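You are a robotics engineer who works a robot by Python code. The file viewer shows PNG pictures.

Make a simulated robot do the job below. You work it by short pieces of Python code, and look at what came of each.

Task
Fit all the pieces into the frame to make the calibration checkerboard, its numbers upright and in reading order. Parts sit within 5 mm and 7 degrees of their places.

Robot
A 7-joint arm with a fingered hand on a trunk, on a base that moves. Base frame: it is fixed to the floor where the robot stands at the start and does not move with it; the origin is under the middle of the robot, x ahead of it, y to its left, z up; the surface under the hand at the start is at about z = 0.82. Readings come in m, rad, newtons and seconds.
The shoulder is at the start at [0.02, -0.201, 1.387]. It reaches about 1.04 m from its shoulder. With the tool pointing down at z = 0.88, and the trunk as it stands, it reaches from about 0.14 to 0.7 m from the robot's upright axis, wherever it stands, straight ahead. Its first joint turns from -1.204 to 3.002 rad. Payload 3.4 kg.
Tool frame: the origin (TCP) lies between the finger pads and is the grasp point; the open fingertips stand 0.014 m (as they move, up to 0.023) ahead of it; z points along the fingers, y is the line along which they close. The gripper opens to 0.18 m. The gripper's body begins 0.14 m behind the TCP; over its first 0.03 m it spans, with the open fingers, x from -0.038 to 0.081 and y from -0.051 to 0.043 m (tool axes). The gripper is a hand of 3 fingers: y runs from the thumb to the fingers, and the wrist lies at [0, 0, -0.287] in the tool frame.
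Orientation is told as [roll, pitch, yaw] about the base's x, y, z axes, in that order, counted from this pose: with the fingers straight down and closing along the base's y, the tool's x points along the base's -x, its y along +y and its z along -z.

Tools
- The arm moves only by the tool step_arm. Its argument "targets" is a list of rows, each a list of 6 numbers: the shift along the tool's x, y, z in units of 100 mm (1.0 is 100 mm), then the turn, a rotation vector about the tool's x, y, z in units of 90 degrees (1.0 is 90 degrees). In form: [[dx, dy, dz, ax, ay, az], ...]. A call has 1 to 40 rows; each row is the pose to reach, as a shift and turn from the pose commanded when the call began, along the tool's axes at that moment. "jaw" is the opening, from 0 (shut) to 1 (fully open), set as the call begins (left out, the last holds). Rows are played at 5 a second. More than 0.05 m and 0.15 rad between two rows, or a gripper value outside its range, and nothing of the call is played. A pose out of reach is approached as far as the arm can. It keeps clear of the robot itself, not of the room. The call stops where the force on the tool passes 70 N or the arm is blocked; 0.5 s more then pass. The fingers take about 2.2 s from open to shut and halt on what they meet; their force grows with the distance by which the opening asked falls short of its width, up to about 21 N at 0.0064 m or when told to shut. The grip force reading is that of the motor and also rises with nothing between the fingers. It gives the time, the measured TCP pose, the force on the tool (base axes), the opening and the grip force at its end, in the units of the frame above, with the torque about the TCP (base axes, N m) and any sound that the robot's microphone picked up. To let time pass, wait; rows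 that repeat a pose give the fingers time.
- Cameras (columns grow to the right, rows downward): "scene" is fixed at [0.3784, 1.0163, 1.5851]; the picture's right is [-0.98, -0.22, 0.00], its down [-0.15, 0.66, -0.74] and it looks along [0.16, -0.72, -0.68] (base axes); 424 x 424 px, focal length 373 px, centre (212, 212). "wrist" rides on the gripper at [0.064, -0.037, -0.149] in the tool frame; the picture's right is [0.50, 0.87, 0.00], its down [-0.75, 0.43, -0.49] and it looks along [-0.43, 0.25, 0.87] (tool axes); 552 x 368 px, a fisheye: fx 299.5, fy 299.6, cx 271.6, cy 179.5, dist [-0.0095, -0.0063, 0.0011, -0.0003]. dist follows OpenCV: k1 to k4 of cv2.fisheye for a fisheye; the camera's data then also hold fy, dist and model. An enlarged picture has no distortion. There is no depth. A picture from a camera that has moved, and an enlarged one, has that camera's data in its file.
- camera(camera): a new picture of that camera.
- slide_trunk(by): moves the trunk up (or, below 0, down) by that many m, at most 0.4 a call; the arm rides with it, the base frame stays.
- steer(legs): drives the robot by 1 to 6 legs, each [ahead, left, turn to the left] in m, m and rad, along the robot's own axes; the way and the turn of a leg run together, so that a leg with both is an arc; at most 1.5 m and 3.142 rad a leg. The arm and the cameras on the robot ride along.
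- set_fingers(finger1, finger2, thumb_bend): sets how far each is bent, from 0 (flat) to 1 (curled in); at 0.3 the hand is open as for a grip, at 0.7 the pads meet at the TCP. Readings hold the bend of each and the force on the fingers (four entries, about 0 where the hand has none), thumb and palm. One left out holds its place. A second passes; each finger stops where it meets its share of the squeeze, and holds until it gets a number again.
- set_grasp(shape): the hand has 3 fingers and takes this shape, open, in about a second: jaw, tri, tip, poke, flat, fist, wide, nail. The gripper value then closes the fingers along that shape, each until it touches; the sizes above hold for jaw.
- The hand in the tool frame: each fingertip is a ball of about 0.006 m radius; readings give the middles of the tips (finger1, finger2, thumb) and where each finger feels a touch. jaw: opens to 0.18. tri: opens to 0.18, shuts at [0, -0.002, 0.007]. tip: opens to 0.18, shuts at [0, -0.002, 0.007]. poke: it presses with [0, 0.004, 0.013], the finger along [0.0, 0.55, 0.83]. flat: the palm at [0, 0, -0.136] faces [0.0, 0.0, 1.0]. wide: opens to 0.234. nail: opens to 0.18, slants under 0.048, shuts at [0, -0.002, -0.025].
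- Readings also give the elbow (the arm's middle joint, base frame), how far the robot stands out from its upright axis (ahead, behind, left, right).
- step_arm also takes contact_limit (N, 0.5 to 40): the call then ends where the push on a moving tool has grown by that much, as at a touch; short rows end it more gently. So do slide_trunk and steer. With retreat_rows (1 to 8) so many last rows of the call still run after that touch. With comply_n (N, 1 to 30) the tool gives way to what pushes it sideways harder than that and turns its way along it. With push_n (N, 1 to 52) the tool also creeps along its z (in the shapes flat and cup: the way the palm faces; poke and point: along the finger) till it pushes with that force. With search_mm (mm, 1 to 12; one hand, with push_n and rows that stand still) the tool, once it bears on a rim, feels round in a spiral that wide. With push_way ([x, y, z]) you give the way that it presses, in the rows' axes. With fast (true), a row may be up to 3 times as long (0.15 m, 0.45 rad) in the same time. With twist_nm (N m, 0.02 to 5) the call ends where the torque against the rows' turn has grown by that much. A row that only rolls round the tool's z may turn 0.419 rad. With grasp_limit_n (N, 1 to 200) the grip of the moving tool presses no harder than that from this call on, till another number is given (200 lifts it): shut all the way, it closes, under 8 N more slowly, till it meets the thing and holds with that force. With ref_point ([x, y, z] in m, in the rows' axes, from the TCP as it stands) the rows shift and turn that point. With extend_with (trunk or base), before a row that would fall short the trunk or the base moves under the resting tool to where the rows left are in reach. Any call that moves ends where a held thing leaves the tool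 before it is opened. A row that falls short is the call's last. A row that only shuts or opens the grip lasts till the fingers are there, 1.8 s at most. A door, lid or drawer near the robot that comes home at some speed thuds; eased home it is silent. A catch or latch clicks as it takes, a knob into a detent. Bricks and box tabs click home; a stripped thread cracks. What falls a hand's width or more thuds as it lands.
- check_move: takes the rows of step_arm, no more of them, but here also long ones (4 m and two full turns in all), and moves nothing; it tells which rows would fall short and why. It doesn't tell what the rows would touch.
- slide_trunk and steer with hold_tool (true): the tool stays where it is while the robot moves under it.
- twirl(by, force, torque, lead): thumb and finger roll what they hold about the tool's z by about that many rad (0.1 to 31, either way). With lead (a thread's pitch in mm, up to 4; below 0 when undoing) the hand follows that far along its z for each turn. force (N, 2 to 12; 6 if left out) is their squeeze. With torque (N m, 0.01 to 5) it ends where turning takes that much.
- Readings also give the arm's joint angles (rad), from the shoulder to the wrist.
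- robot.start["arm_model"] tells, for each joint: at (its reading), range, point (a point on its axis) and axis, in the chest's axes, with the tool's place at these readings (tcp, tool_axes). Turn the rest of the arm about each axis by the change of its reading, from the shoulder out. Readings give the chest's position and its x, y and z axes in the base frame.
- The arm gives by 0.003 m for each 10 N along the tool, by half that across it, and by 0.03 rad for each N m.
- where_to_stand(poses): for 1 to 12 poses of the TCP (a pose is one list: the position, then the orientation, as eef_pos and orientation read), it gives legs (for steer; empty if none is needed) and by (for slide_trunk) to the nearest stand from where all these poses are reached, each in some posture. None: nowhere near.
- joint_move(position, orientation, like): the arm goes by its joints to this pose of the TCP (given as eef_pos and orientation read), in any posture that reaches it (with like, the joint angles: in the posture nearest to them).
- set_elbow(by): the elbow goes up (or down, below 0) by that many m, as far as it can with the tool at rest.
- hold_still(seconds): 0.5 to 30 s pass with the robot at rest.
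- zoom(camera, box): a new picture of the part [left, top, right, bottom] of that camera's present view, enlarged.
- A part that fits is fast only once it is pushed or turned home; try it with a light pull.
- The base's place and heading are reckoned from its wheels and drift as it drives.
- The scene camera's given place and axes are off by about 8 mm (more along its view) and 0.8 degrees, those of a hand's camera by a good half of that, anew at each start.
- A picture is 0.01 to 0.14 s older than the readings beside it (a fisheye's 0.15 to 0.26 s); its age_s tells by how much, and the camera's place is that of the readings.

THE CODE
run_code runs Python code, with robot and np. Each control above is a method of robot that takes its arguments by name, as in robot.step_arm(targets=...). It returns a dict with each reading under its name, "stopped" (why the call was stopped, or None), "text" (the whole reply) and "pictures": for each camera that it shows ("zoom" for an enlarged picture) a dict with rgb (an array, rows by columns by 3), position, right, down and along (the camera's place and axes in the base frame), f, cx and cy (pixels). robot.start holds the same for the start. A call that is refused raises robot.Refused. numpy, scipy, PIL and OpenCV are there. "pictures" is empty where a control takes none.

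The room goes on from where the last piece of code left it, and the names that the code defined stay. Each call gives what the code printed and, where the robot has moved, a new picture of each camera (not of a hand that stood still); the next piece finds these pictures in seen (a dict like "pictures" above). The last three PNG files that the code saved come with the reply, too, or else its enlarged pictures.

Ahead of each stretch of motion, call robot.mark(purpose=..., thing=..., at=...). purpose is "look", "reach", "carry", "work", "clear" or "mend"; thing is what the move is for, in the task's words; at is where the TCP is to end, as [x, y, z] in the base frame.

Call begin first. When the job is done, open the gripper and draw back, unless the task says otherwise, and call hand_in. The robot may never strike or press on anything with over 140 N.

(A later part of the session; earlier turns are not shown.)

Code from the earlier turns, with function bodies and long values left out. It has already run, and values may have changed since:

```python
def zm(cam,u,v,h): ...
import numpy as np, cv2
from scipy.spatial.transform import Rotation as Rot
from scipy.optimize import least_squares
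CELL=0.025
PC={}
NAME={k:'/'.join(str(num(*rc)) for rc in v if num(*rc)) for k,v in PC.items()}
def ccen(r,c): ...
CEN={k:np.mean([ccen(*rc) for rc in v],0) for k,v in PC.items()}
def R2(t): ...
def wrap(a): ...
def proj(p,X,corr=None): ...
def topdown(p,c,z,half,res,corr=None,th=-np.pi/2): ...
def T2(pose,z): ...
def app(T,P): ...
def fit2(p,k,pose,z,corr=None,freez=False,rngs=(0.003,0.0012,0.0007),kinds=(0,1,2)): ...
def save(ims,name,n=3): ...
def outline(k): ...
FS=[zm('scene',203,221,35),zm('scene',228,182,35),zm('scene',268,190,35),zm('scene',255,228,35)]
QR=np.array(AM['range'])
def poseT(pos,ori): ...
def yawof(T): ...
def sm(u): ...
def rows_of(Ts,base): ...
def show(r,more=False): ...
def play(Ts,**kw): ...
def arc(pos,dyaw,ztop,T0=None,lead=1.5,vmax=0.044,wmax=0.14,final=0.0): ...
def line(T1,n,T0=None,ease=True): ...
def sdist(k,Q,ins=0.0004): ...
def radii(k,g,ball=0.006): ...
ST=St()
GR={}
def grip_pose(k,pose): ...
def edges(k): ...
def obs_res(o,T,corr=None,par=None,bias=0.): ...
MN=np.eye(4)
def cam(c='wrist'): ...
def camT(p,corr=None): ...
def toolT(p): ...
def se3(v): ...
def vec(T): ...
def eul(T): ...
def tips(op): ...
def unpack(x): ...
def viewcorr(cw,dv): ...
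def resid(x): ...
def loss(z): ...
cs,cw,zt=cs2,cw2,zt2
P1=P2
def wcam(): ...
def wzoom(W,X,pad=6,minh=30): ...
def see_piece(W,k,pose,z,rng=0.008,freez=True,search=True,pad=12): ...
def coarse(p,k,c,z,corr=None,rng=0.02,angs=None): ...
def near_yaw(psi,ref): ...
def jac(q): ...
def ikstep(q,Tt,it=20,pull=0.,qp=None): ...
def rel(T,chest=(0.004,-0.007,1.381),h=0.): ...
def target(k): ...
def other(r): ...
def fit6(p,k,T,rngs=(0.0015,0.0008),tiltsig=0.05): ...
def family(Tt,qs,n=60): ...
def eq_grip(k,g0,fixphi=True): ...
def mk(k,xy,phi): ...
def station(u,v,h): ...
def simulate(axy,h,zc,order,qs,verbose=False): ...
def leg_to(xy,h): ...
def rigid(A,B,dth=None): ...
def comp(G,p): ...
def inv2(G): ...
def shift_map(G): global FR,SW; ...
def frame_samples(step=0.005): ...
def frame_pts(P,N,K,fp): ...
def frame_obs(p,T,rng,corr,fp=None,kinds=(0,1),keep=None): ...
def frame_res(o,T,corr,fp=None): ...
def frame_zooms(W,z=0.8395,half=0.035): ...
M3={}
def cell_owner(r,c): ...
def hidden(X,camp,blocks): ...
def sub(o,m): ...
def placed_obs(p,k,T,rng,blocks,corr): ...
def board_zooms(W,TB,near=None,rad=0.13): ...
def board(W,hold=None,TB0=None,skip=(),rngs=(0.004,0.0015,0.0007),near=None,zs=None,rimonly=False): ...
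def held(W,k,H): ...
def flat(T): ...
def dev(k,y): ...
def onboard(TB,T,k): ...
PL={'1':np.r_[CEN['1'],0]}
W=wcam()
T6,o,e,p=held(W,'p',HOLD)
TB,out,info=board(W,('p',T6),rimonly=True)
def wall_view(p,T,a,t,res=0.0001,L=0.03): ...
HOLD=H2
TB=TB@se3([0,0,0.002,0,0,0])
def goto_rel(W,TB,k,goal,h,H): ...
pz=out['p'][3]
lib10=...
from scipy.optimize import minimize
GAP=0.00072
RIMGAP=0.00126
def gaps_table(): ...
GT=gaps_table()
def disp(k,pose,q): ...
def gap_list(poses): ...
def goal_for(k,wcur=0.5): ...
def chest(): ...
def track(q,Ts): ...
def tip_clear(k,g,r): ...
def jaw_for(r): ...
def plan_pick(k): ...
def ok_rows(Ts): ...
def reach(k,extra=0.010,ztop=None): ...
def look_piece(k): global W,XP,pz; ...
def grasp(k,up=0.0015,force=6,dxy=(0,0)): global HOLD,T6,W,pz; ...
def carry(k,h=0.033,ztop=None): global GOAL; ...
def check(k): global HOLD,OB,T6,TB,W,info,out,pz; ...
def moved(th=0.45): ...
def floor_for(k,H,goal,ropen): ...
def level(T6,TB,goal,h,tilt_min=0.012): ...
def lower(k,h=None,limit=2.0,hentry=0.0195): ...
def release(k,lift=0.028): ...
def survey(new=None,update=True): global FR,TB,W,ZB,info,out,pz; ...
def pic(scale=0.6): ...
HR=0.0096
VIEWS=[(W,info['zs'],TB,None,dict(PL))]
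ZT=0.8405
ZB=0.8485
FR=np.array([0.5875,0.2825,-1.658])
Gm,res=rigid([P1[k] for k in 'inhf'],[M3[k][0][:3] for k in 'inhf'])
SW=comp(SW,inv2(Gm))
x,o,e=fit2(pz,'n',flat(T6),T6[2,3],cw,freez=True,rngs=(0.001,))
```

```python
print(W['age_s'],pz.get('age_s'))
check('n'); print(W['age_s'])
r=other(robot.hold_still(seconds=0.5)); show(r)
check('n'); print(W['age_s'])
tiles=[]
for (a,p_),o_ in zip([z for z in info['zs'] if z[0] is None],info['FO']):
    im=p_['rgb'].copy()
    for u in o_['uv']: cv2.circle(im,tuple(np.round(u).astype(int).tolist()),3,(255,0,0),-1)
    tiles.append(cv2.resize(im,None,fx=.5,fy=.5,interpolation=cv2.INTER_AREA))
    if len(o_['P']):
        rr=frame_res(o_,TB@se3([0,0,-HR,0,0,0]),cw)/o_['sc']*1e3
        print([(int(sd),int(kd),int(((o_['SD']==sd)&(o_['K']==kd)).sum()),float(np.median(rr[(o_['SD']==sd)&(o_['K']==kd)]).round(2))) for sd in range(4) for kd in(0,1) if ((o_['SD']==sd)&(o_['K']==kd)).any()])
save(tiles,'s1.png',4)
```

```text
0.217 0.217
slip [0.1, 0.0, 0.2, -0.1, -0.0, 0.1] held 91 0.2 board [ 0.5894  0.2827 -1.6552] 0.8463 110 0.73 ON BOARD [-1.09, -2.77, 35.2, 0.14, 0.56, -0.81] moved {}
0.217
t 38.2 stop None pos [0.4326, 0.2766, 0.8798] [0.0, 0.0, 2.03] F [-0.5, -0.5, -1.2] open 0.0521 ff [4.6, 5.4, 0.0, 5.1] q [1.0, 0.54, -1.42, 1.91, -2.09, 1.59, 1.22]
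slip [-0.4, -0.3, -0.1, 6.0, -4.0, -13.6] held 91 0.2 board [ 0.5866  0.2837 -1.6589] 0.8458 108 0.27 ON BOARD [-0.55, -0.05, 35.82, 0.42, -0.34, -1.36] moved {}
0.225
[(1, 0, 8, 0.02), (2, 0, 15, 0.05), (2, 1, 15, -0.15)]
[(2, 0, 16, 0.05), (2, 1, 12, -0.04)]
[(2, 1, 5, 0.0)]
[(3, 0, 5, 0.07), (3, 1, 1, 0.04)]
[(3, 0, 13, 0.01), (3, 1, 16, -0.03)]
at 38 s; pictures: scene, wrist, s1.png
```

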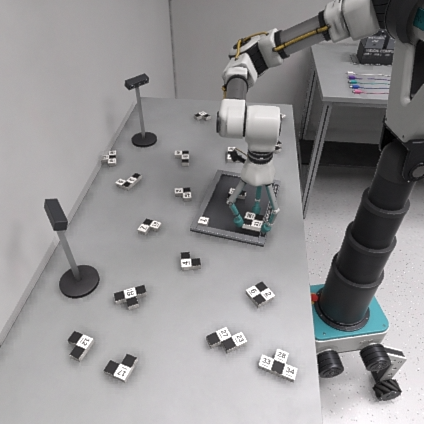

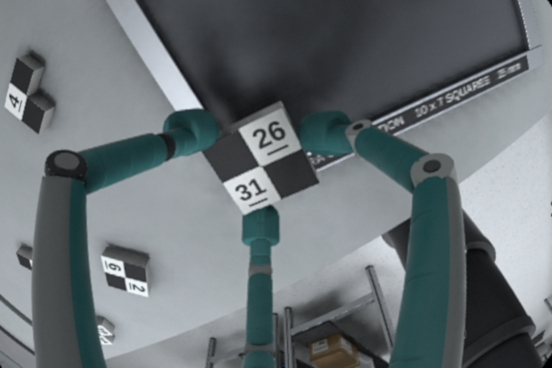

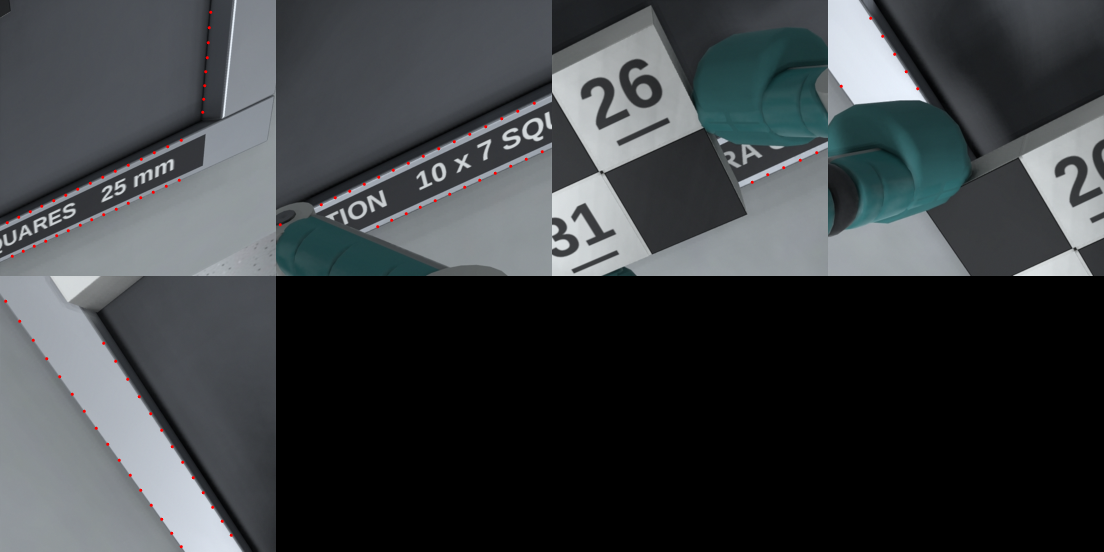

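```python
src=open('lib.py').read(); i=src.index('def find_edges'); j=src.index('INSET=0.0004\ndef piece_obs')
fe=src[i:j].replace("r=max(rng*sc[i],1.5);","r=max(rng*(p['f']/max((X[i]-p['position'])@p['along'],0.05) if rng>0.0019 else sc[i]),1.5);")
l9=open('lib9.py').read(); bd=l9[l9.index('def board(W'):l9.index('def held(')].replace("rngs=(0.004,0.0015,0.0007)","rngs=(0.005,0.003,0.0012,0.0006)")
open('lib11.py','w').write(fe+bd); exec(fe+bd)
for Wv,zs,TBv,hold,PLv in VIEWS[-3:]:
    TB,out,info=board(Wv,hold,zs=zs); print(flat(TB).round(4),TB[2,3].round(4),info['v'].round(4),info['n'],round(info['e'],2),onboard(TB,hold[1],'n').tolist())
    print('   tool on board',vec(np.linalg.inv(TB)@Wv['tool'])[:3].round(4),{a:(dev(a,v[0]).tolist(),v[1]) for a,v in out.items()})
tiles=[]
for (a,p_),o_ in zip([z for z in info['zs'] if z[0] is None],info['FO']):
    im=p_['rgb'].copy()
    for u in o_['uv']: cv2.circle(im,tuple(np.round(u).astype(int).tolist()),3,(255,0,0),-1)
    tiles.append(cv2.resize(im,None,fx=.5,fy=.5,interpolation=cv2.INTER_AREA))
    if len(o_['P']):
        rr=frame_res(o_,TB@se3([0,0,-HR,0,0,0]),cw)/o_['sc']*1e3
        print([(int(sd),int(kd),int(((o_['SD']==sd)&(o_['K']==kd)).sum()),float(np.median(rr[(o_['SD']==sd)&(o_['K']==kd)]).round(2))) for sd in range(4) for kd in(0,1) if ((o_['SD']==sd)&(o_['K']==kd)).any()])
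save(tiles,'s1.png',5)
```

```text
[ 0.5894  0.2827 -1.6552] 0.8463 [-0.0002  0.0023 -0.001  -0.0003 -0.0093  0.0028] 110 0.75 [-1.16, -2.8, 35.03, 0.15, 0.56, -0.81]
   tool on board [ 0.0224 -0.153   0.0339] {}
[ 0.5894  0.2827 -1.6552] 0.8463 [-0.0002  0.0023 -0.001  -0.0003 -0.0094  0.0028] 110 0.74 [-1.09, -2.77, 35.2, 0.14, 0.56, -0.81]
   tool on board [ 0.0224 -0.153   0.0339] {}
[ 0.5883  0.2829 -1.6546] 0.8485 [-0.0002  0.0012  0.002  -0.0001 -0.0158  0.0034] 110 0.8 [-1.37, -1.93, 32.75, 0.45, 0.4, -1.61]
   tool on board [ 0.0225 -0.1519  0.0316] {}
[(1, 0, 7, -0.02), (2, 0, 16, -0.04), (2, 1, 16, 0.26)]
[(2, 0, 16, -0.16), (2, 1, 12, 0.18)]
[(2, 1, 5, -0.01)]
[(3, 0, 5, -0.14), (3, 1, 2, -0.04)]
[(3, 0, 14, -0.05), (3, 1, 15, 0.11)]
at 38 s; pictures: s1.png
```

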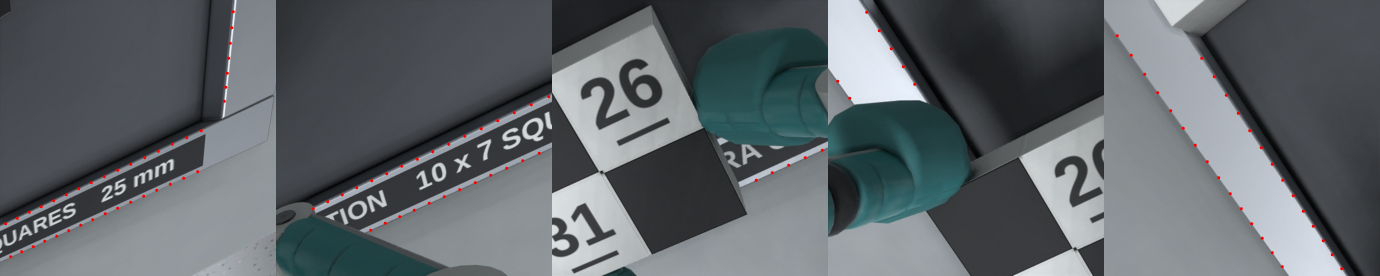

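```python
for Wv in (VIEWS[-3][0],VIEWS[-1][0]):
    Wc=dict(Wv); 
    for k_ in('position','right','down','along'): Wc[k_]=VIEWS[-1][0][k_]
    for k in 'fg':
        ps,mx=coarse(Wc,k,P1[k],ZT,cw,rng=0.01,angs=np.degrees(P1[k][2])+np.arange(-2,3,1.)); x,o,e=fit2(Wc,k,ps,ZT,cw,rngs=(0.003,0.002)); print(k,x.round(4),len(o['P']),round(e,2),end=' | ')
    print()
lib12=r'''
DT=0.008   # the placed pieces' tops over the loose pieces' tops
def loose_obs(W,hold,nmax=4):
    c=W['position']; L=[]
    for k in sorted([a for a in P1 if a not in PL and (hold is None or a!=hold[0])],key=lambda a:np.linalg.norm(P1[a][:2]-c[:2])):
        u=proj(W,np.r_[P1[k][:2],ZT],cw)
        if not(12<u[0]<540 and 12<u[1]<356) or np.linalg.norm(P1[k][:2]-c[:2])>0.36: continue
        x,o,e,p=see_piece(W,k,P1[k],ZT,rng=0.012,pad=10)
        if len(o['P'])>=30 and e<0.6 and abs(x[3]-ZT)<0.005: L.append((k,x,o))
        if len(L)>=nmax: break
    return L
def rob(r,c): return np.sign(r)*c*np.sqrt(np.log1p((r/c)**2))
def board(W,hold=None,TB0=None,skip=(),rngs=(0.005,0.003,0.0012,0.0006),zs=None,LO=None):
    TB0=T2(FR,ZB) if TB0 is None else TB0
    zs=board_zooms(W,TB0) if zs is None else zs
    if 'LO' not in W: W['LO']=loose_obs(W,hold)
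    LO=W['LO']; C=se3([.125,-.0875,0,0,0,0]); Ci=np.linalg.inv(C); TBf=lambda y:TB0@C@se3(y[:6])@Ci; D=se3([0,0,-HR,0,0,0]); hb=[hold] if hold else []
    v=np.concatenate([np.zeros(6)]+[flat(np.linalg.inv(TB0)@T2(x,x[3])) for k,x,o in LO]); tcp=np.r_[W['tool'][:3,3],1]; dz=(W['rep'][2,3]+W.get('eefz',W['rep'][2,3]))/2-tcp[2]
    for rng in rngs:
        TB=TBf(v); blocks=hb+[(k,TB@T2(PL[k],0)) for k in PL]; c=max(0.5,rng*700)
        FO=[frame_obs(p,TB@D,rng,cw,keep=lambda X:~hidden(X,W['position'],blocks)) for k,p in zs if k is None]
        PO_=[placed_obs(p,k,TB@T2(PL[k],0),rng,hb,cw) for k,p in zs if k is not None and k not in skip]; PO_=[o for o in PO_ if len(o['P'])]
        def parts(y):
            T=TBf(y)
            a=np.concatenate([np.zeros(0)]+[frame_res(o,T@D,cw)*0.4 for o in FO]+[obs_res(o,T@T2(PL[o['k']],0),cw,bias=0.27)*0.5 for o in PO_])
            b=np.concatenate([np.zeros(0)]+[obs_res(o,T@T2(y[6+3*i:9+3*i],-DT),cw,bias=0.27) for i,(k,x,o) in enumerate(LO)])
            return a,b,np.r_[y[3:5]/0.002,((np.linalg.inv(T)@tcp)[2]-(tcp[2]+dz-ZBR))/0.001]*1.5
        def f(y): a,b,pr=parts(y); return np.r_[rob(a,c),rob(b,0.5),pr]
        s=least_squares(f,v,x_scale=[1e-3]*3+[.01]*3+[1e-3,1e-3,.03]*len(LO),max_nfev=15); v=s.x
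    TB=TBf(v); out={}; a,b,pr=parts(v)
    for k,p in zs:
        if k is None: continue
        y=PL[k].copy(); n=0
        for rng in((0.004,0.0015,0.0007) if k in skip else (0.0015,0.0007)):
            o=placed_obs(p,k,TB@T2(y,0),rng,hb,cw); n=len(o['P'])
            if n<8: break
            y0=y.copy(); s2=least_squares(lambda u:np.r_[obs_res(o,TB@T2(u,0),cw,bias=0.27),(u-y0)*[100,100,3]],y,loss='cauchy',f_scale=max(0.5,rng*700),x_scale=[1e-3,1e-3,.03]); y=s2.x
        if n>=8:
            nx=int((np.abs(o['N'][:,0])>.5).sum()); out[k]=(y,min(nx,n-nx),float(np.median(np.abs(s2.fun))*1.48),p,o)
    return TB,out,dict(n=len(a),e=float(np.median(np.abs(a))*1.48),zs=zs,FO=FO,PO=PO_,v=v,pr=pr/1.5,LO=[k for k,x,o in LO])
def wcam():
    p=dict(cam('wrist')); T=toolT(p); p['rep']=T.copy(); T[:3,3]=ST.cmd[:3,3]; p['tool']=T; p['position']=(T@MN)[:3,3]; p['id']=len(ST.log); p['eefz']=ST.r['eef_pos'][2]; return p
'''
open('lib12.py','w').write(lib12); exec(lib12)
ZBR=0.8480
check('n'); print(info['v'][:6].round(4),info['pr'].round(2),[(k,x[3].round(4)) for k,x,o in W['LO']]); pic(.4)
```

```text
f [0.3937 0.4723 2.3348 0.8405] 83 0.41 | g [ 0.5821  0.4108 -1.2478  0.8405] 64 0.73 | 
f [0.3916 0.4753 2.3352 0.8405] 83 0.51 | g [ 0.582   0.4131 -1.2476  0.8405] 62 0.58 | 
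slip [0.0, -0.0, 0.0, -0.3, 0.1, 0.1] held 91 0.21 board [ 0.588   0.2824 -1.6603] 0.8485 99 0.17 ON BOARD [-1.49, -1.45, 33.29, 0.38, -0.39, -1.28] moved {}
[-0.0002  0.0002  0.0001  0.0011 -0.002  -0.0023] [ 0.53 -0.98  0.99] [('g', np.float64(0.8401)), ('f', np.float64(0.8395))]
at 38 s; pictures: s1.png
```

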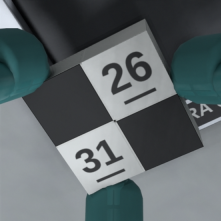

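```python
l10=open('lib10.py').read()
l10=l10.replace("r=play(Ts,jaw=jaw_for(ST.rpre)); show(r)","r=play(ease(Ts),jaw=jaw_for(ST.rpre)); show(r)").replace("r=play(Ts); show(r); return check(k)","r=play(ease(Ts)); show(r); return check(k)").replace("r=play(Ts,contact_limit=limit)","r=play(ease(Ts),contact_limit=limit)").replace("r=play([ST.cmd.copy()]*2+line(Tup,3),jaw","r=play(ease([ST.cmd.copy()]*2+line(Tup,3)),jaw")
l10+=r'''
def ease(Ts):
    """let the last millimetre run out slowly, so that the lagging picture shows the hand at rest"""
    A,B=Ts[-2],Ts[-1]; d=np.linalg.norm(B[:3,3]-A[:3,3]); out=list(Ts[:-1])
    for rem in(0.0008,0.00015):
        T=B.copy(); T[:3,3]=B[:3,3]+(A[:3,3]-B[:3,3])*min(rem/max(d,1e-9),rem/0.002); out.append(T)
    return out+[B,B]
'''
open('lib10.py','w').write(l10); exec(l10)
good=lower('n'); print(good,info['pr'].round(2))
S1=cam('scene'); u=proj(S1,np.r_[comp(SW,np.r_[ST.cmd[:2,3],0])[:2],0.85],cs); ps=zm('scene',u[0],u[1],22)
save([pz['rgb'],ps['rgb']],'s1.png')
```

```text
lower to 5.3 t 40.3 stop stopped in row 8: the force on the tool changed by as much as was asked; the commanded pose now lies on the row's line, as far along as the tool got pos [0.433, 0.2757, 0.8552] [0.004, 0.001, 2.057] F [0.3, 0.0, 1.2] open 0.0522 ff [4.7, 6.0, 0.1, 6.0] q [0.97, 0.53, -1.44, 1.87, -2.12, 1.55, 1.17]
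slip [0.3, 0.4, 0.3, -14.7, 9.7, 11.8] held 72 0.08 board [ 0.5872  0.285  -1.6546] 0.8492 115 0.37 ON BOARD [-1.45, -2.47, 7.58, -0.65, 0.17, 0.74] moved {}
ERR [-0.86 -1.82  0.76]
False [ 0.14 -0.89 -1.18]
at 40 s; pictures: scene, wrist, s1.png
```

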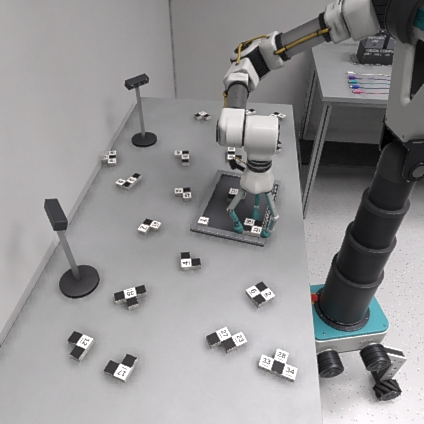

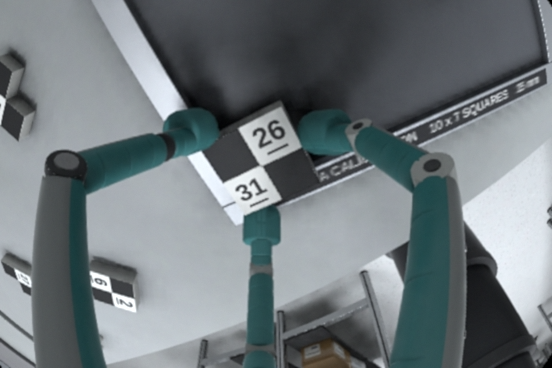

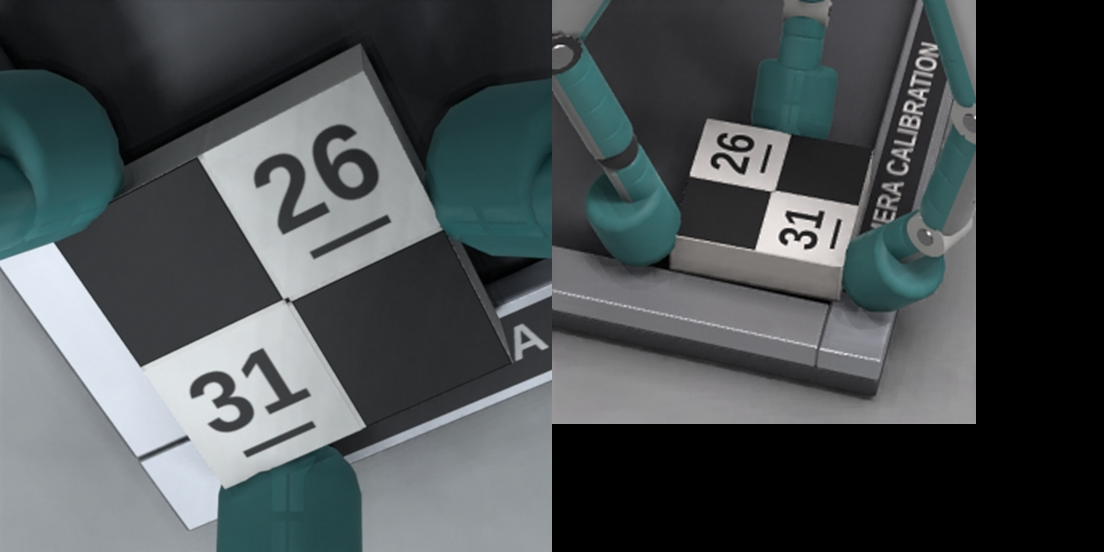

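```python
Wv,zs,TBv,hold,PLv=VIEWS[1]
LO=[]
for k in 'fg':
    ps_,mx=coarse(Wv,k,P1[k],ZT,cw,rng=0.01,angs=np.degrees(P1[k][2])+np.arange(-2,3,1.)); x,o,e=fit2(Wv,k,ps_,ZT,cw,rngs=(0.003,0.0018)); LO.append((k,x,o))
Wv['LO']=LO
for Wv,zs,TBv,hold,PLv in (VIEWS[1],VIEWS[-2],VIEWS[-1]):
    TB_,out_,inf=board(Wv,hold,zs=zs); Tt=np.linalg.inv(TB_)@Wv['tool']
    print('tool on board',(Tt[:3,3]*1e3).round(2),np.degrees(eul(Tt)).round(2),'piece',onboard(TB_,hold[1],'n').tolist(),inf['pr'].round(1),inf['LO'])
TB0=T2(FR,ZB)
for l in ST.log[-4:]:
    if l[0] is not None: print('cmd',((np.linalg.inv(TB0)@l[0])[:3,3]*1e3).round(2),eul(l[0]).round(4),end=' ')
    print('eef',((np.linalg.inv(TB0)@l[1])[:3,3]*1e3).round(2),eul(l[1]).round(4))
X=np.r_[comp(SW,flat(T6@se3([-0.025,-0.025,0,0,0,0])))[:2],0.843]; u=proj(S1,X,cs); a=zm('scene',u[0]-3,u[1]-1,10)
X=app(T6,[[0.025,-0.025,-0.01]]); b=wzoom(W,X,minh=20)
save([a['rgb'],np.clip(b['rgb']*1.5,0,255).astype(np.uint8)],'s1.png')
```

```text
tool on board [  21.6  -153.94   32.14] [  -0.2    -0.2  -148.67] piece [-1.94, -3.7, 33.29, 0.15, 0.03, -0.55] [-0.1 -0.1  1.6] ['f', 'g']
tool on board [  22.43 -151.43   32.06] [-2.0000e-02 -8.0000e-02 -1.4863e+02] piece [-1.49, -1.45, 33.29, 0.38, -0.39, -1.28] [ 0.5 -1.   1. ] ['g', 'f']
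tool on board [  22.15 -152.87    6.03] [ 1.4000e-01 -1.8000e-01 -1.4728e+02] piece [-1.45, -2.47, 7.58, -0.65, 0.17, 0.74] [ 0.1 -0.9 -1.2] ['f']
cmd [ 385.76 -148.87   -9.27] [0.     0.     1.5177] eef [ 384.69 -149.56   -8.5 ] [1.000e-03 0.000e+00 1.521e+00]
cmd [  22.06 -151.06   31.92] [0.     0.     2.0322] eef [  19.29 -154.01   31.6 ] [-3.00e-03 -2.00e-03  2.03e+00]
eef [  19.37 -153.8    31.3 ] [0.   0.   2.03]
cmd [  20.23 -153.32    6.7 ] [4.000e-03 1.000e-03 2.057e+00] eef [  20.23 -153.32    6.7 ] [4.000e-03 1.000e-03 2.057e+00]
at 40 s; pictures: s1.png
```

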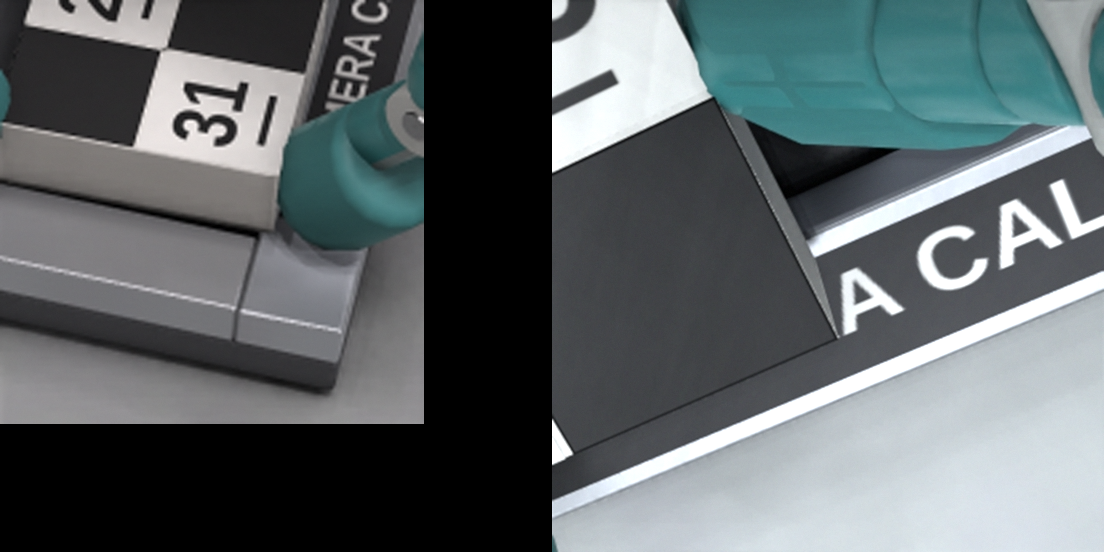

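```python
tiles=[]
for k in 'dcef':
    u=proj(W,np.r_[P1[k][:2],ZT],cw); v=W['position']-np.r_[P1[k][:2],ZT]; print(k,u.round(),np.degrees(np.arcsin(v[2]/np.linalg.norm(v))).round())
    if 0<u[0]<552 and 0<u[1]<368:
        p_=wzoom(W,app(T2(P1[k],ZT-0.008),outline(k)),pad=3,minh=20); tiles.append(np.clip(p_['rgb']*1.3,0,255).astype(np.uint8))
save(tiles,'s1.png',2)
```

```text
d [ 26. 285.] 23.0
c [-78. 105.] 24.0
e [ 82. 341.] 20.0
f [112. 293.] 32.0
at 40 s; pictures: s1.png
```

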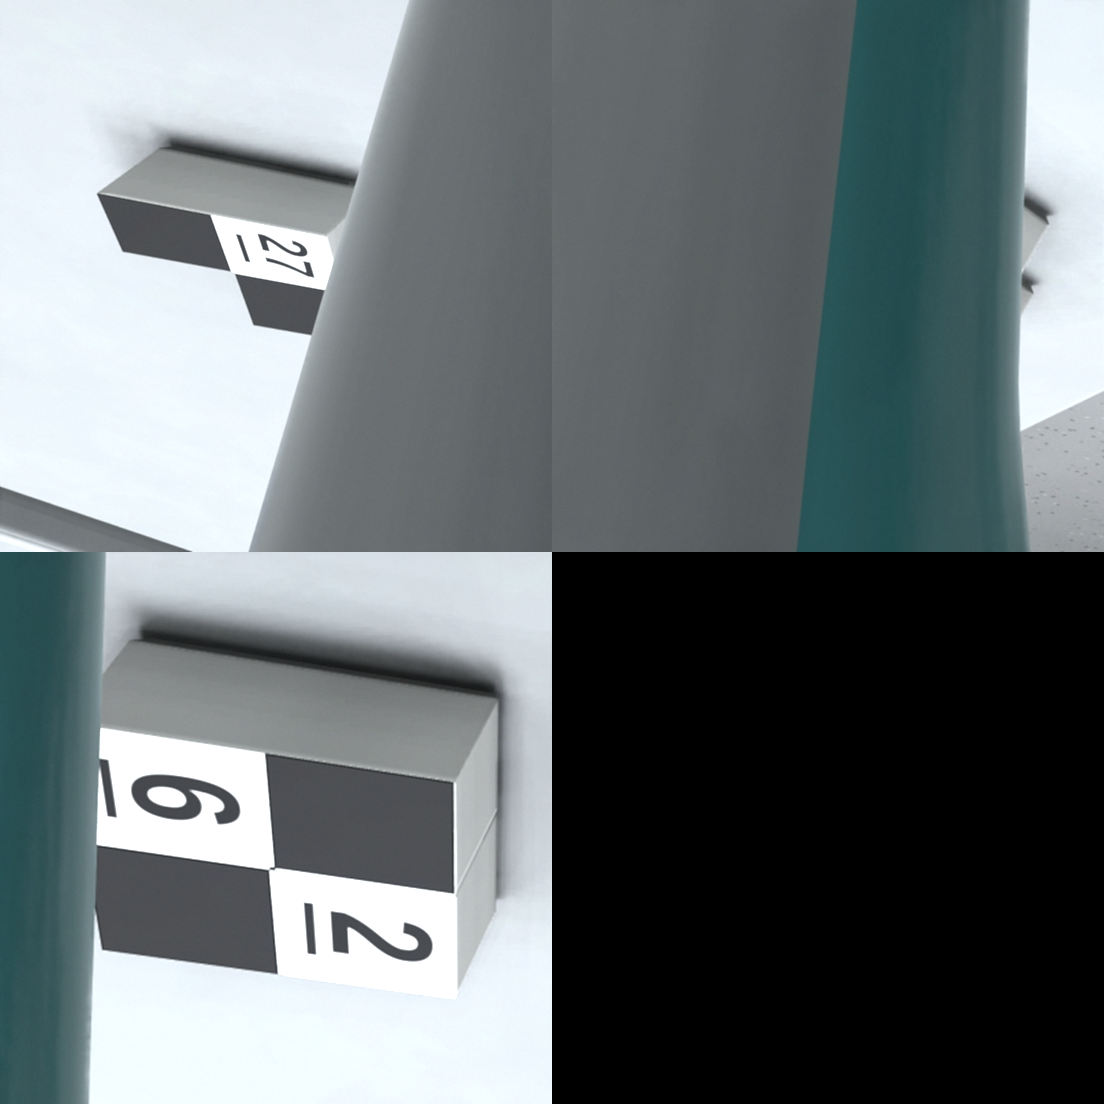

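```python
T1=ST.cmd.copy(); T1[:3,3]+=TB[:3,:3]@np.array([0.0003,0.0009,-0.0035])
robot.mark(purpose='work',thing='piece 26/31',at=[*map(float,T1[:3,3])])
r=play(line(T1,2)+[T1]*3); show(r); print(r.get('mean force'),r['moment'])
check('n'); Tt=np.linalg.inv(TB)@W['tool']; print('tool on board',(Tt[:3,3]*1e3).round(2),info['pr'].round(1),info['LO'])
def scene_zoom(xy,h=14,z=0.843):
    S=cam('scene'); u=proj(S,np.r_[comp(SW,np.r_[xy[0],xy[1],0])[:2],z],cs); return zm('scene',u[0],u[1],h)
save([scene_zoom(T6[:2,3])['rgb']],'s1.png')
```

```text
t 41.4 stop None pos [0.4333, 0.2735, 0.8542] [0.004, -0.001, 2.057] F [-1.0, -0.4, 5.4] open 0.0523 ff [4.9, 6.6, 0.0, 5.5] q [0.97, 0.53, -1.44, 1.87, -2.12, 1.54, 1.16]
[-0.49, -0.49, 5.2] [0.0, 0.05, 0.01]
slip [-0.0, -0.4, 0.6, -12.5, -0.3, -6.9] held 74 0.06 board [ 0.5871  0.2847 -1.6568] 0.8466 119 0.35 ON BOARD [-1.15, -1.78, 7.19, -1.49, 0.21, 0.38] moved {}
tool on board [  22.49 -151.82    5.06] [ 0.1 -1.2 -0.8] ['f']
at 41 s; pictures: scene, wrist, s1.png
```

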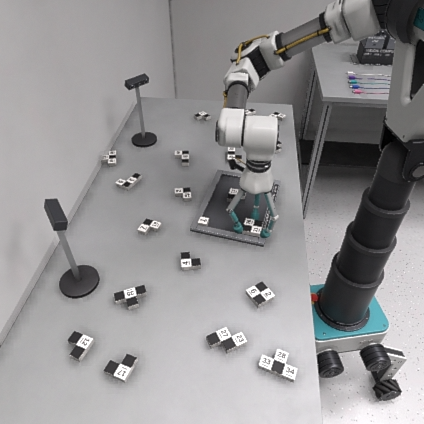

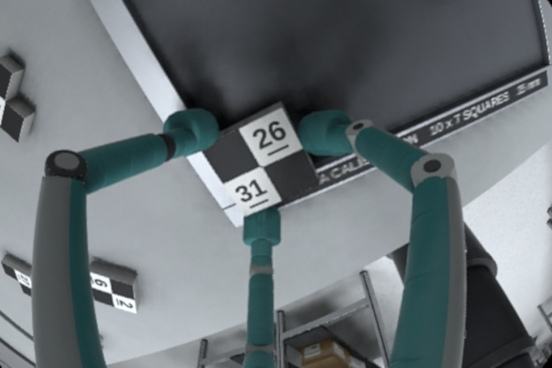

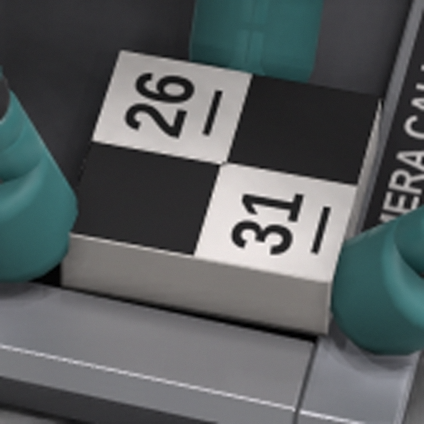

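```python
S=cam('scene')
def scene_frame(ps,fr,z,fp=None):
    y=np.r_[fr,z]
    for rng in (0.004,0.002,0.001):
        O=[frame_obs(p_,T2(y,y[3]),rng,cs,fp) for p_ in ps]
        s=least_squares(lambda y:np.r_[np.concatenate([frame_res(o_,T2(y,y[3]),cs,fp) for o_ in O])],y,loss='cauchy',f_scale=0.5,x_scale=[1e-3]*4); y=s.x
    return y,O
y0,O=scene_frame(FS,np.array([0.5789,0.2921,-1.6465]),0.8395); print('start',y0)
SZ=[zm('scene',203,221,35),zm('scene',228,182,35),zm('scene',268,190,35),zm('scene',250,228,35)]
y1,O=scene_frame(SZ,y0[:3],y0[3]); print('now',y1)
TS=T2(y1,y1[3]+HR)
for k,hh,p_ in (('n',0.0072,SZ[3]),('1',0,SZ[0]),('1',0,FS[0]),('p',0,SZ[1])):
    for dh in (0,-0.001):
        x0=comp(y1[:3],np.r_[CEN[k],0]); x0[:2]+=R2(y1[2])@[-0.001,-0.001] if k=='n' else 0
        x,o,e=fit2(p_,k,x0,TS[2,3]+hh+dh,cs,rngs=(0.003,0.0015,0.001)); print(k,dh,dev(k,comp(inv2(y1[:3]),x[:3])),len(o['P']),round(e,2))
for sd in range(4):
    for kd in (0,1):
        rr=np.concatenate([(frame_res(o_,T2(y1,y1[3]),cs)/o_['sc'])[(o_['SD']==sd)&(o_['K']==kd)] for o_ in O if len(o_['P'])])
        if len(rr): print('  ',sd,kd,len(rr),(np.median(rr)*1e3).round(2),end='')
pb=wzoom(W,app(TB,[[-0.02,-0.195,-HR],[0.08,-0.195,-HR],[0.08,-0.14,-HR],[-0.02,-0.14,-HR]]))
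a=topdown(pb,app(TB,[0.025,-0.165,0]),TB[2,3]-HR,0.05,0.00016,cw,th=flat(TB)[2]); b=topdown(SZ[3],app(TS,[0.025,-0.165,0]),y1[3],0.05,0.00016,cs,th=y1[2])
for im in(a,b):
    for d in(0,0.001): 
        u=int(round((0.05-0.025-d)/0.00016)); v=int(round((0.05+0.01+d)/0.00016)); cv2.line(im,(u,0),(u,40),(255,0,0)); cv2.line(im,(580,v),(624,v),(255,0,0)); cv2.line(im,(0,v),(40,v),(255,0,0))
save([a,b],'s1.png')
```

```text
start [ 0.57912192  0.28877004 -1.64657742  0.83707007]
now [ 0.57956934  0.28782527 -1.64801281  0.83629857]
n 0 [-1.98 -2.34  0.94] 62 0.5
n -0.001 [-0.99 -2.2   0.92] 62 0.51
1 0 [-1.72  0.39  0.17] 28 1.39
1 -0.001 [-0.74  0.72  0.17] 28 1.42
1 0 [-1.73  0.4   0.13] 28 1.37
1 -0.001 [-0.75  0.73  0.14] 28 1.41
p 0 [-0.85 -0.25  0.88] 41 0.19
p -0.001 [ 0.31 -0.01  0.88] 41 0.23
   0 0 72 0.11   0 1 42 -0.36   1 0 18 0.09   2 0 36 0.39   2 1 33 -0.27   3 0 40 0.64   3 1 44 -0.2
at 41 s; pictures: s1.png
```

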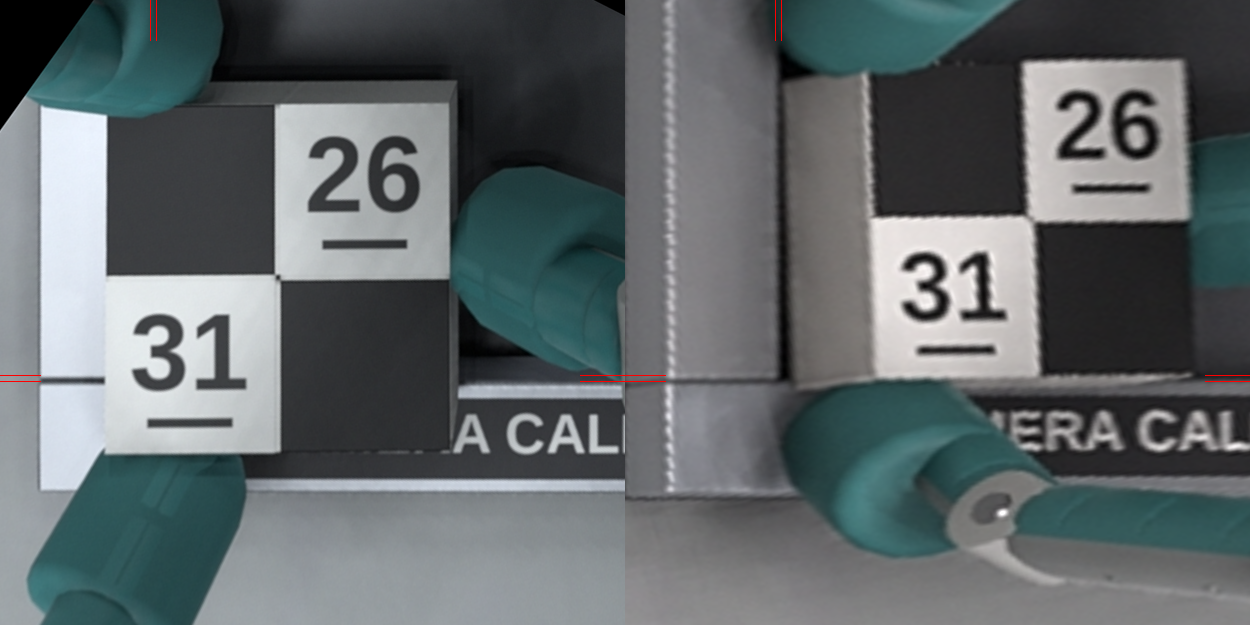

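```python
T1=ST.cmd.copy(); T1[:3,3]+=TB[:3,:3]@np.array([0.001,0.0025,0.0012])
robot.mark(purpose='mend',thing='piece 26/31',at=[*map(float,T1[:3,3])])
r=play(line(T1,2)+[T1]*3); show(r); print(r.get('mean force'),r['moment'])
def tob():
    Tt=np.linalg.inv(TB)@W['tool']; print('tool on board',(Tt[:3,3]*1e3).round(2),np.degrees(eul(Tt)).round(2),info['pr'].round(1),info['LO'])
check('n'); tob()
save([scene_zoom(T6[:2,3])['rgb']],'s1.png')
```

```text
t 42.5 stop None pos [0.4372, 0.2721, 0.8526] [0.004, 0.001, 2.057] F [-0.4, -0.4, 0.2] open 0.0523 ff [4.3, 5.8, 0.0, 5.5] q [0.97, 0.54, -1.44, 1.87, -2.12, 1.54, 1.16]
[0.12, -0.36, -0.1] [-0.01, 0.02, -0.02]
slip [-0.1, 0.2, -0.7, 11.4, 1.4, 10.0] held 79 0.17 board [ 0.5866  0.2854 -1.6554] 0.8492 118 0.36 ON BOARD [0.18, 1.36, 5.16, -0.67, 0.23, 0.92] moved {}
tool on board [  23.95 -148.83    3.69] [ 1.1000e-01 -1.5000e-01 -1.4727e+02] [ 0.1 -1.  -1.3] ['f']
at 43 s; pictures: scene, wrist, s1.png
```

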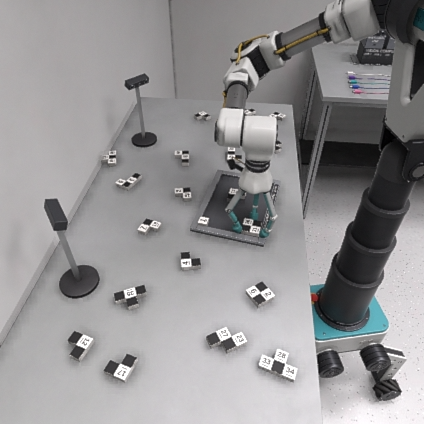

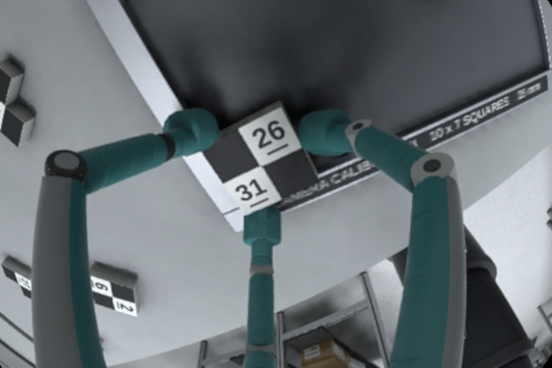

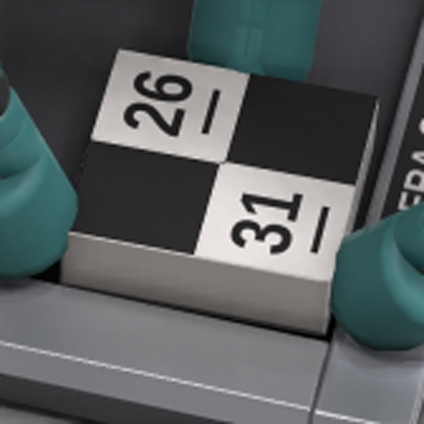

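```python
def nudge(dx,dy,dz=0,dth=0,n=2,settle=3,**kw):
    T1=ST.cmd.copy(); T1[:3,3]+=TB[:3,:3]@np.array([dx,dy,dz])*1e-3; T1[:3,:3]=Rot.from_rotvec([0,0,np.radians(dth)]).as_matrix()@T1[:3,:3]
    r=play(line(T1,n)+[T1]*settle,**kw); show(r); print('mean F board',(TB[:3,:3].T@np.array(r.get('mean force',r['ft_force']))).round(2)); return r
robot.mark(purpose='carry',thing='piece 26/31',at=[*map(float,ST.cmd[:3,3])])
nudge(-0.6,-1.7,0,-0.8); check('n'); tob(); pic(.4)
```

```text
t 43.6 stop None pos [0.4362, 0.2743, 0.8527] [0.004, -0.001, 2.04] F [1.0, -0.2, -0.1] open 0.0524 ff [4.1, 5.3, 0.1, 5.7] q [0.96, 0.54, -1.44, 1.87, -2.12, 1.55, 1.18]
mean F board [ 0.4   0.52 -0.62]
slip [-0.0, -0.0, 0.0, 5.5, -4.3, -3.2] held 79 0.17 board [ 0.5866  0.285  -1.6555] 0.8492 118 0.38 ON BOARD [-0.8, -0.46, 5.16, -0.42, -0.02, -0.11] moved {}
tool on board [  23.   -150.59    3.68] [   0.16   -0.18 -148.13] [ 0.1 -0.6 -1.1] ['f']
at 44 s; pictures: scene, wrist, s1.png
```

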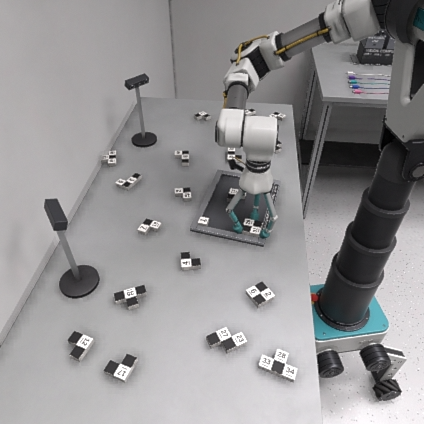

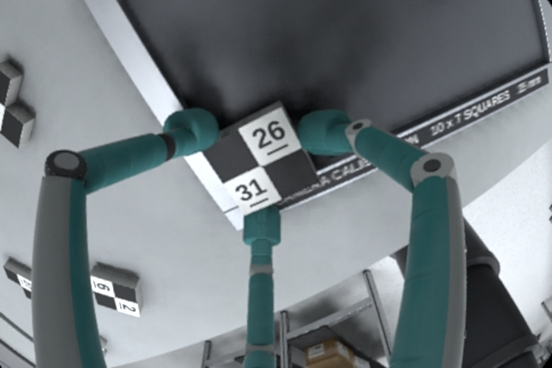

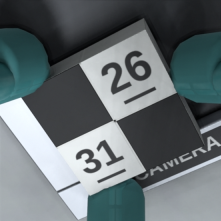

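```python
nudge(0.45,0.0,0,0,n=1,settle=2); check('n'); tob()
print(release('n')); print(info['pr'].round(1),info['LO'])
save([pz['rgb'],scene_zoom(T6[:2,3])['rgb']],'s1.png')
```

```text
t 44.3 stop None pos [0.4362, 0.2743, 0.8527] [0.004, -0.001, 2.04] F [0.5, -0.7, 0.6] open 0.0524 ff [4.2, 5.4, 0.1, 5.7] q [0.96, 0.54, -1.44, 1.87, -2.12, 1.54, 1.18]
mean F board [ 0.54  0.29 -0.08]
slip [-0.0, -0.0, 0.0, -0.2, 0.6, 0.6] held 79 0.16 board [ 0.5866  0.2847 -1.6551] 0.8493 116 0.38 ON BOARD [-0.75, -0.44, 5.17, -0.46, 0.05, -0.1] moved {}
tool on board [  23.06 -150.55    3.67] [   0.17   -0.22 -148.15] [ 0.2 -0.7 -1.1] ['f']
t 46.9 stop None pos [0.436, 0.2737, 0.8772] [-0.003, 0.0, 2.039] F [0.0, -0.8, -0.2] open 0.0674 ff [0.0, 0.1, 0.0, 0.0] q [1.0, 0.54, -1.42, 1.91, -2.09, 1.59, 1.2]
board [ 0.586   0.2845 -1.6596] 0.8491 118 0.27 moved {}
RESTS n [-0.64, -0.36, -0.04] 6D [-0.59, -0.28, 0.24, 0.11, -0.02, -0.05] 89 0.12
True
[ 0.3 -0.7 -0.7] ['g', 'f']
at 47 s; pictures: scene, wrist, s1.png
```

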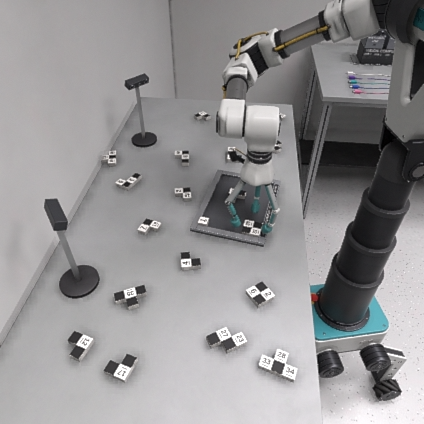

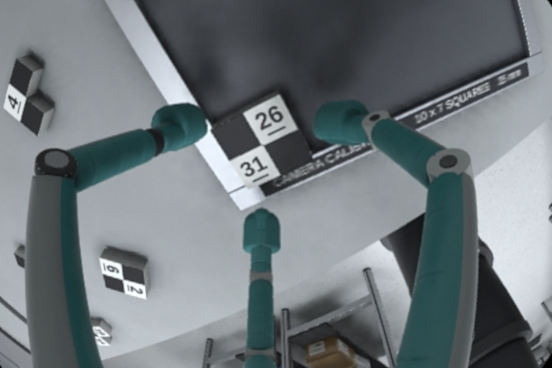

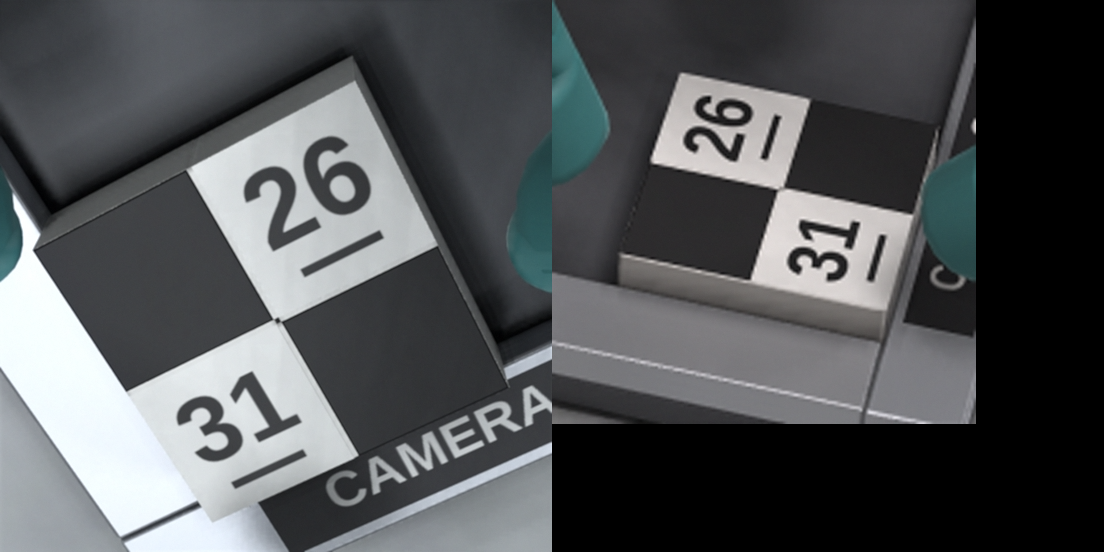

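```python
lib13=r'''
DT=0.00815
def cmd_for(hh,goal=None):
    Tw=level(T6,TB,GOAL if goal is None else goal,hh)@W['tool']; T=np.eye(4); T[:3,:3]=Tw[:3,:3]@W['tool'][:3,:3].T@ST.cmd[:3,:3]; T[:3,3]=Tw[:3,3]; return T
def clearance(k,T=None):
    """least gap of the held piece's foot to each placed neighbour and the rim, by side (mm)"""
    D=np.linalg.inv(TB)@(T6 if T is None else T)@se3([0,0,-0.012,0,0,0]); poses=dict(PL); poses[k]=flat(D); res={}
    for A,B,n,q in GT:
        if k not in(A,B): continue
        o=B if A==k else A
        if o is not None and o not in PL: continue
        g=(RIMGAP if o is None else GAP)+n@((disp(B,poses[B],q) if B else 0*n)-(disp(A,poses[A],q) if A else 0*n))
        s=n*(1 if A==k else -1); sd={(1,0):'R',(-1,0):'L',(0,1):'U',(0,-1):'D'}[(int(s[0]),int(s[1]))]
        if sd not in res or g*1e3<res[sd][0]: res[sd]=(round(float(g*1e3),2),o or 'rim')
    return res
def report(k):
    global CLR,ERR
    CLR=clearance(k); ERR=OB[[0,1,5]]-dev(k,GOAL); print('   ERR',ERR.round(2).tolist(),'h',OB[2],'gaps',CLR,'pri',info['pr'].round(1).tolist(),info['LO'])
    return min([v[0] for v in CLR.values()]+[9])
def approach(k,h=0.020):
    Ts=ease(line(cmd_for(h),3)); ok_rows(Ts); robot.mark(purpose='carry',thing='piece '+NAME[k],at=[*map(float,Ts[-1][:3,3]-[0,0,0.01])])
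    r=play(Ts); show(r); good=check(k); g=report(k)
    return good and g>0.2 and np.abs(ERR[:2]).max()<0.75 and abs(ERR[2])<1.0
def sink(k,limit=2.0,h=None):
    ST.ropen=radii(k,GR[k]).max()+0.005; here=flat(np.linalg.inv(TB)@T6)
    Hl=np.linalg.inv(W['tool'])@T6; Tt=np.linalg.inv(TB)@W['tool']; Tt[2,3]-=OB[2]*1e-3
    hf=max(floor_for(k,np.linalg.inv(Tt)@T2(here,0),here,ST.ropen),0.0006) if h is None else h; ST.hf=hf; dz=hf-OB[2]*1e-3
    robot.mark(purpose='carry',thing='piece '+NAME[k],at=[*map(float,ST.cmd[:3,3]+[0,0,dz])]); z0=ST.r['trunk travel left (down, up)'][1]
    r=other(robot.slide_trunk(by=float(dz),contact_limit=limit)); print('sink to',round(hf*1e3,1),end=' '); show(r)
    ST.cmd[2,3]+=dz if not r['stopped'] else -(r['trunk travel left (down, up)'][1]-z0)
    good=check(k); report(k)
    return good and not r['stopped'] and OB[2]<hf*1e3+1.5 and np.abs(ERR[:2]).max()<0.9 and abs(ERR[2])<1.3
def show(r,more=False):
    ff=r['finger forces']; print('t',r['time_s'],'stop',r['stopped'],'F',r['ft_force'],'open',r['opening'],'ff',[ff[0],ff[1],ff[4]],'q',np.round(r['joint angles'],1).tolist())
    if more: print(r['text'])
'''
open('lib13.py','w').write(lib13); exec(lib13)
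if reach('r') and grasp('r',up=0.0025) and carry('r'):
    report('r'); print(approach('r'))
pic()
```

```text
reach 16/21 turn 30 then -77 margins [1.95, 0.75, 0.96, 0.36, 0.8, 0.41, 1.16] tip clear 0.0284
t 51.6 stop None F [-0.7, 0.5, 0.3] open 0.0493 ff [0.0, 0.1, 0.0] q [0.9, 1.8, -1.6, 1.6, -1.4, 0.8, -0.9]
seen [-0.9  1.2] 0.03 z 0.8395 67 0.11
t 54.3 stop None F [-0.4, 0.5, 0.3] open 0.0281 ff [4.7, 4.4, 5.1] q [0.8, 1.7, -1.6, 1.6, -1.4, 0.8, -0.8]
grip off [-0.7  1.1] top below TCP 1.3 tilt 0.8 62 0.14
goal [-0.78 -0.12  0.1 ] least gap 0.45
t 59.1 stop None F [-0.2, -0.7, -0.1] open 0.0281 ff [4.8, 3.0, 4.1] q [1.0, 0.6, -1.3, 1.8, -2.1, 1.6, 1.9]
slip [0.5, 0.4, 0.4, -22.9, -4.4, 13.2] held 57 0.12 board [ 0.5855  0.2839 -1.6586] 0.8482 150 0.46 ON BOARD [1.12, 2.56, 33.69, -0.56, 0.28, 0.93] moved {'1': [0.01, 0.64, 0.18]}
   ERR [1.9, 2.68, 0.83] h 33.69 gaps {'L': (1.99, 'rim'), 'D': (3.18, 'n')} pri [0.7, -1.0, 0.0] ['g', 'h', 'f']
t 60.3 stop None F [-0.8, 0.8, 0.0] open 0.0279 ff [4.2, 2.9, 3.8] q [1.0, 0.5, -1.4, 1.8, -2.1, 1.6, 1.9]
slip [-0.1, -0.0, -0.1, 1.1, -1.4, -3.4] held 60 0.18 board [ 0.5855  0.2837 -1.6579] 0.8486 156 0.35 ON BOARD [-1.18, -0.24, 19.32, -0.67, 0.21, -0.08] moved {}
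   ERR [-0.4, -0.12, -0.18] h 19.32 gaps {'L': (-0.0, 'rim'), 'D': (0.69, 'n')} pri [0.2, -1.4, -0.3] ['g', 'f']
False
at 60 s; pictures: scene, wrist, s1.png
```

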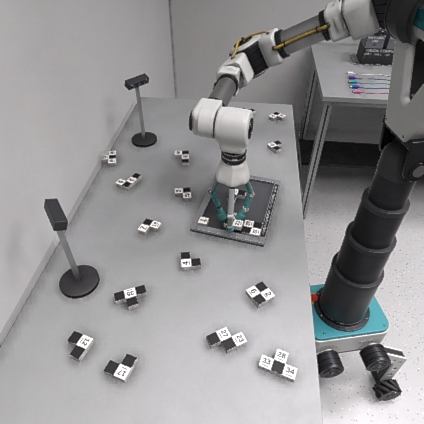

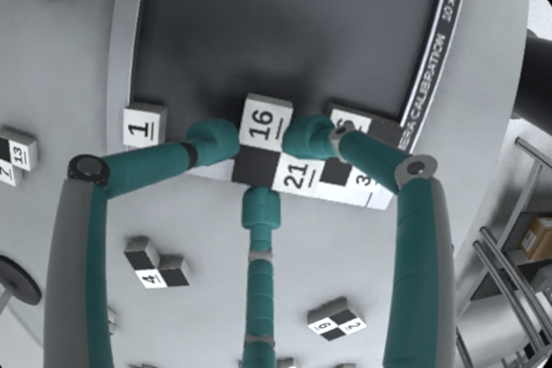

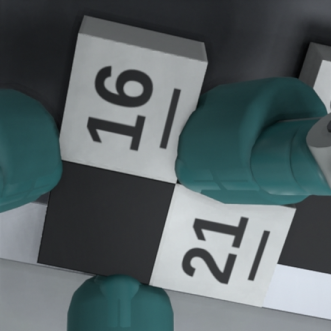

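```python
GOAL=np.r_[CEN['r']+[-0.0004,-0.0001],0]
nudge(0.8,0.1,-1.0,0,n=1,settle=3); check('r'); g=report('r')
if g>0.3: print(sink('r'))
pic()
```

```text
t 61.3 stop None F [0.0, 0.4, -0.4] open 0.0279 ff [4.5, 2.8, 3.7] q [1.0, 0.6, -1.4, 1.8, -2.1, 1.6, 1.9]
mean F board [-0.19  0.15 -0.48]
slip [-1.1, -0.0, -1.0, -54.6, 24.1, -15.8] held 57 0.86 board [ 0.5856  0.2845 -1.6583] 0.8491 159 0.39 ON BOARD [-0.63, -0.19, 16.95, -3.77, 1.61, -1.07] moved {}
   ERR [-0.23, -0.09, -1.07] h 16.95 gaps {'L': (-0.25, 'rim'), 'D': (0.04, 'n')} pri [0.4, -1.1, -0.8] ['g', 'f']
at 61 s; pictures: scene, wrist, s1.png
```

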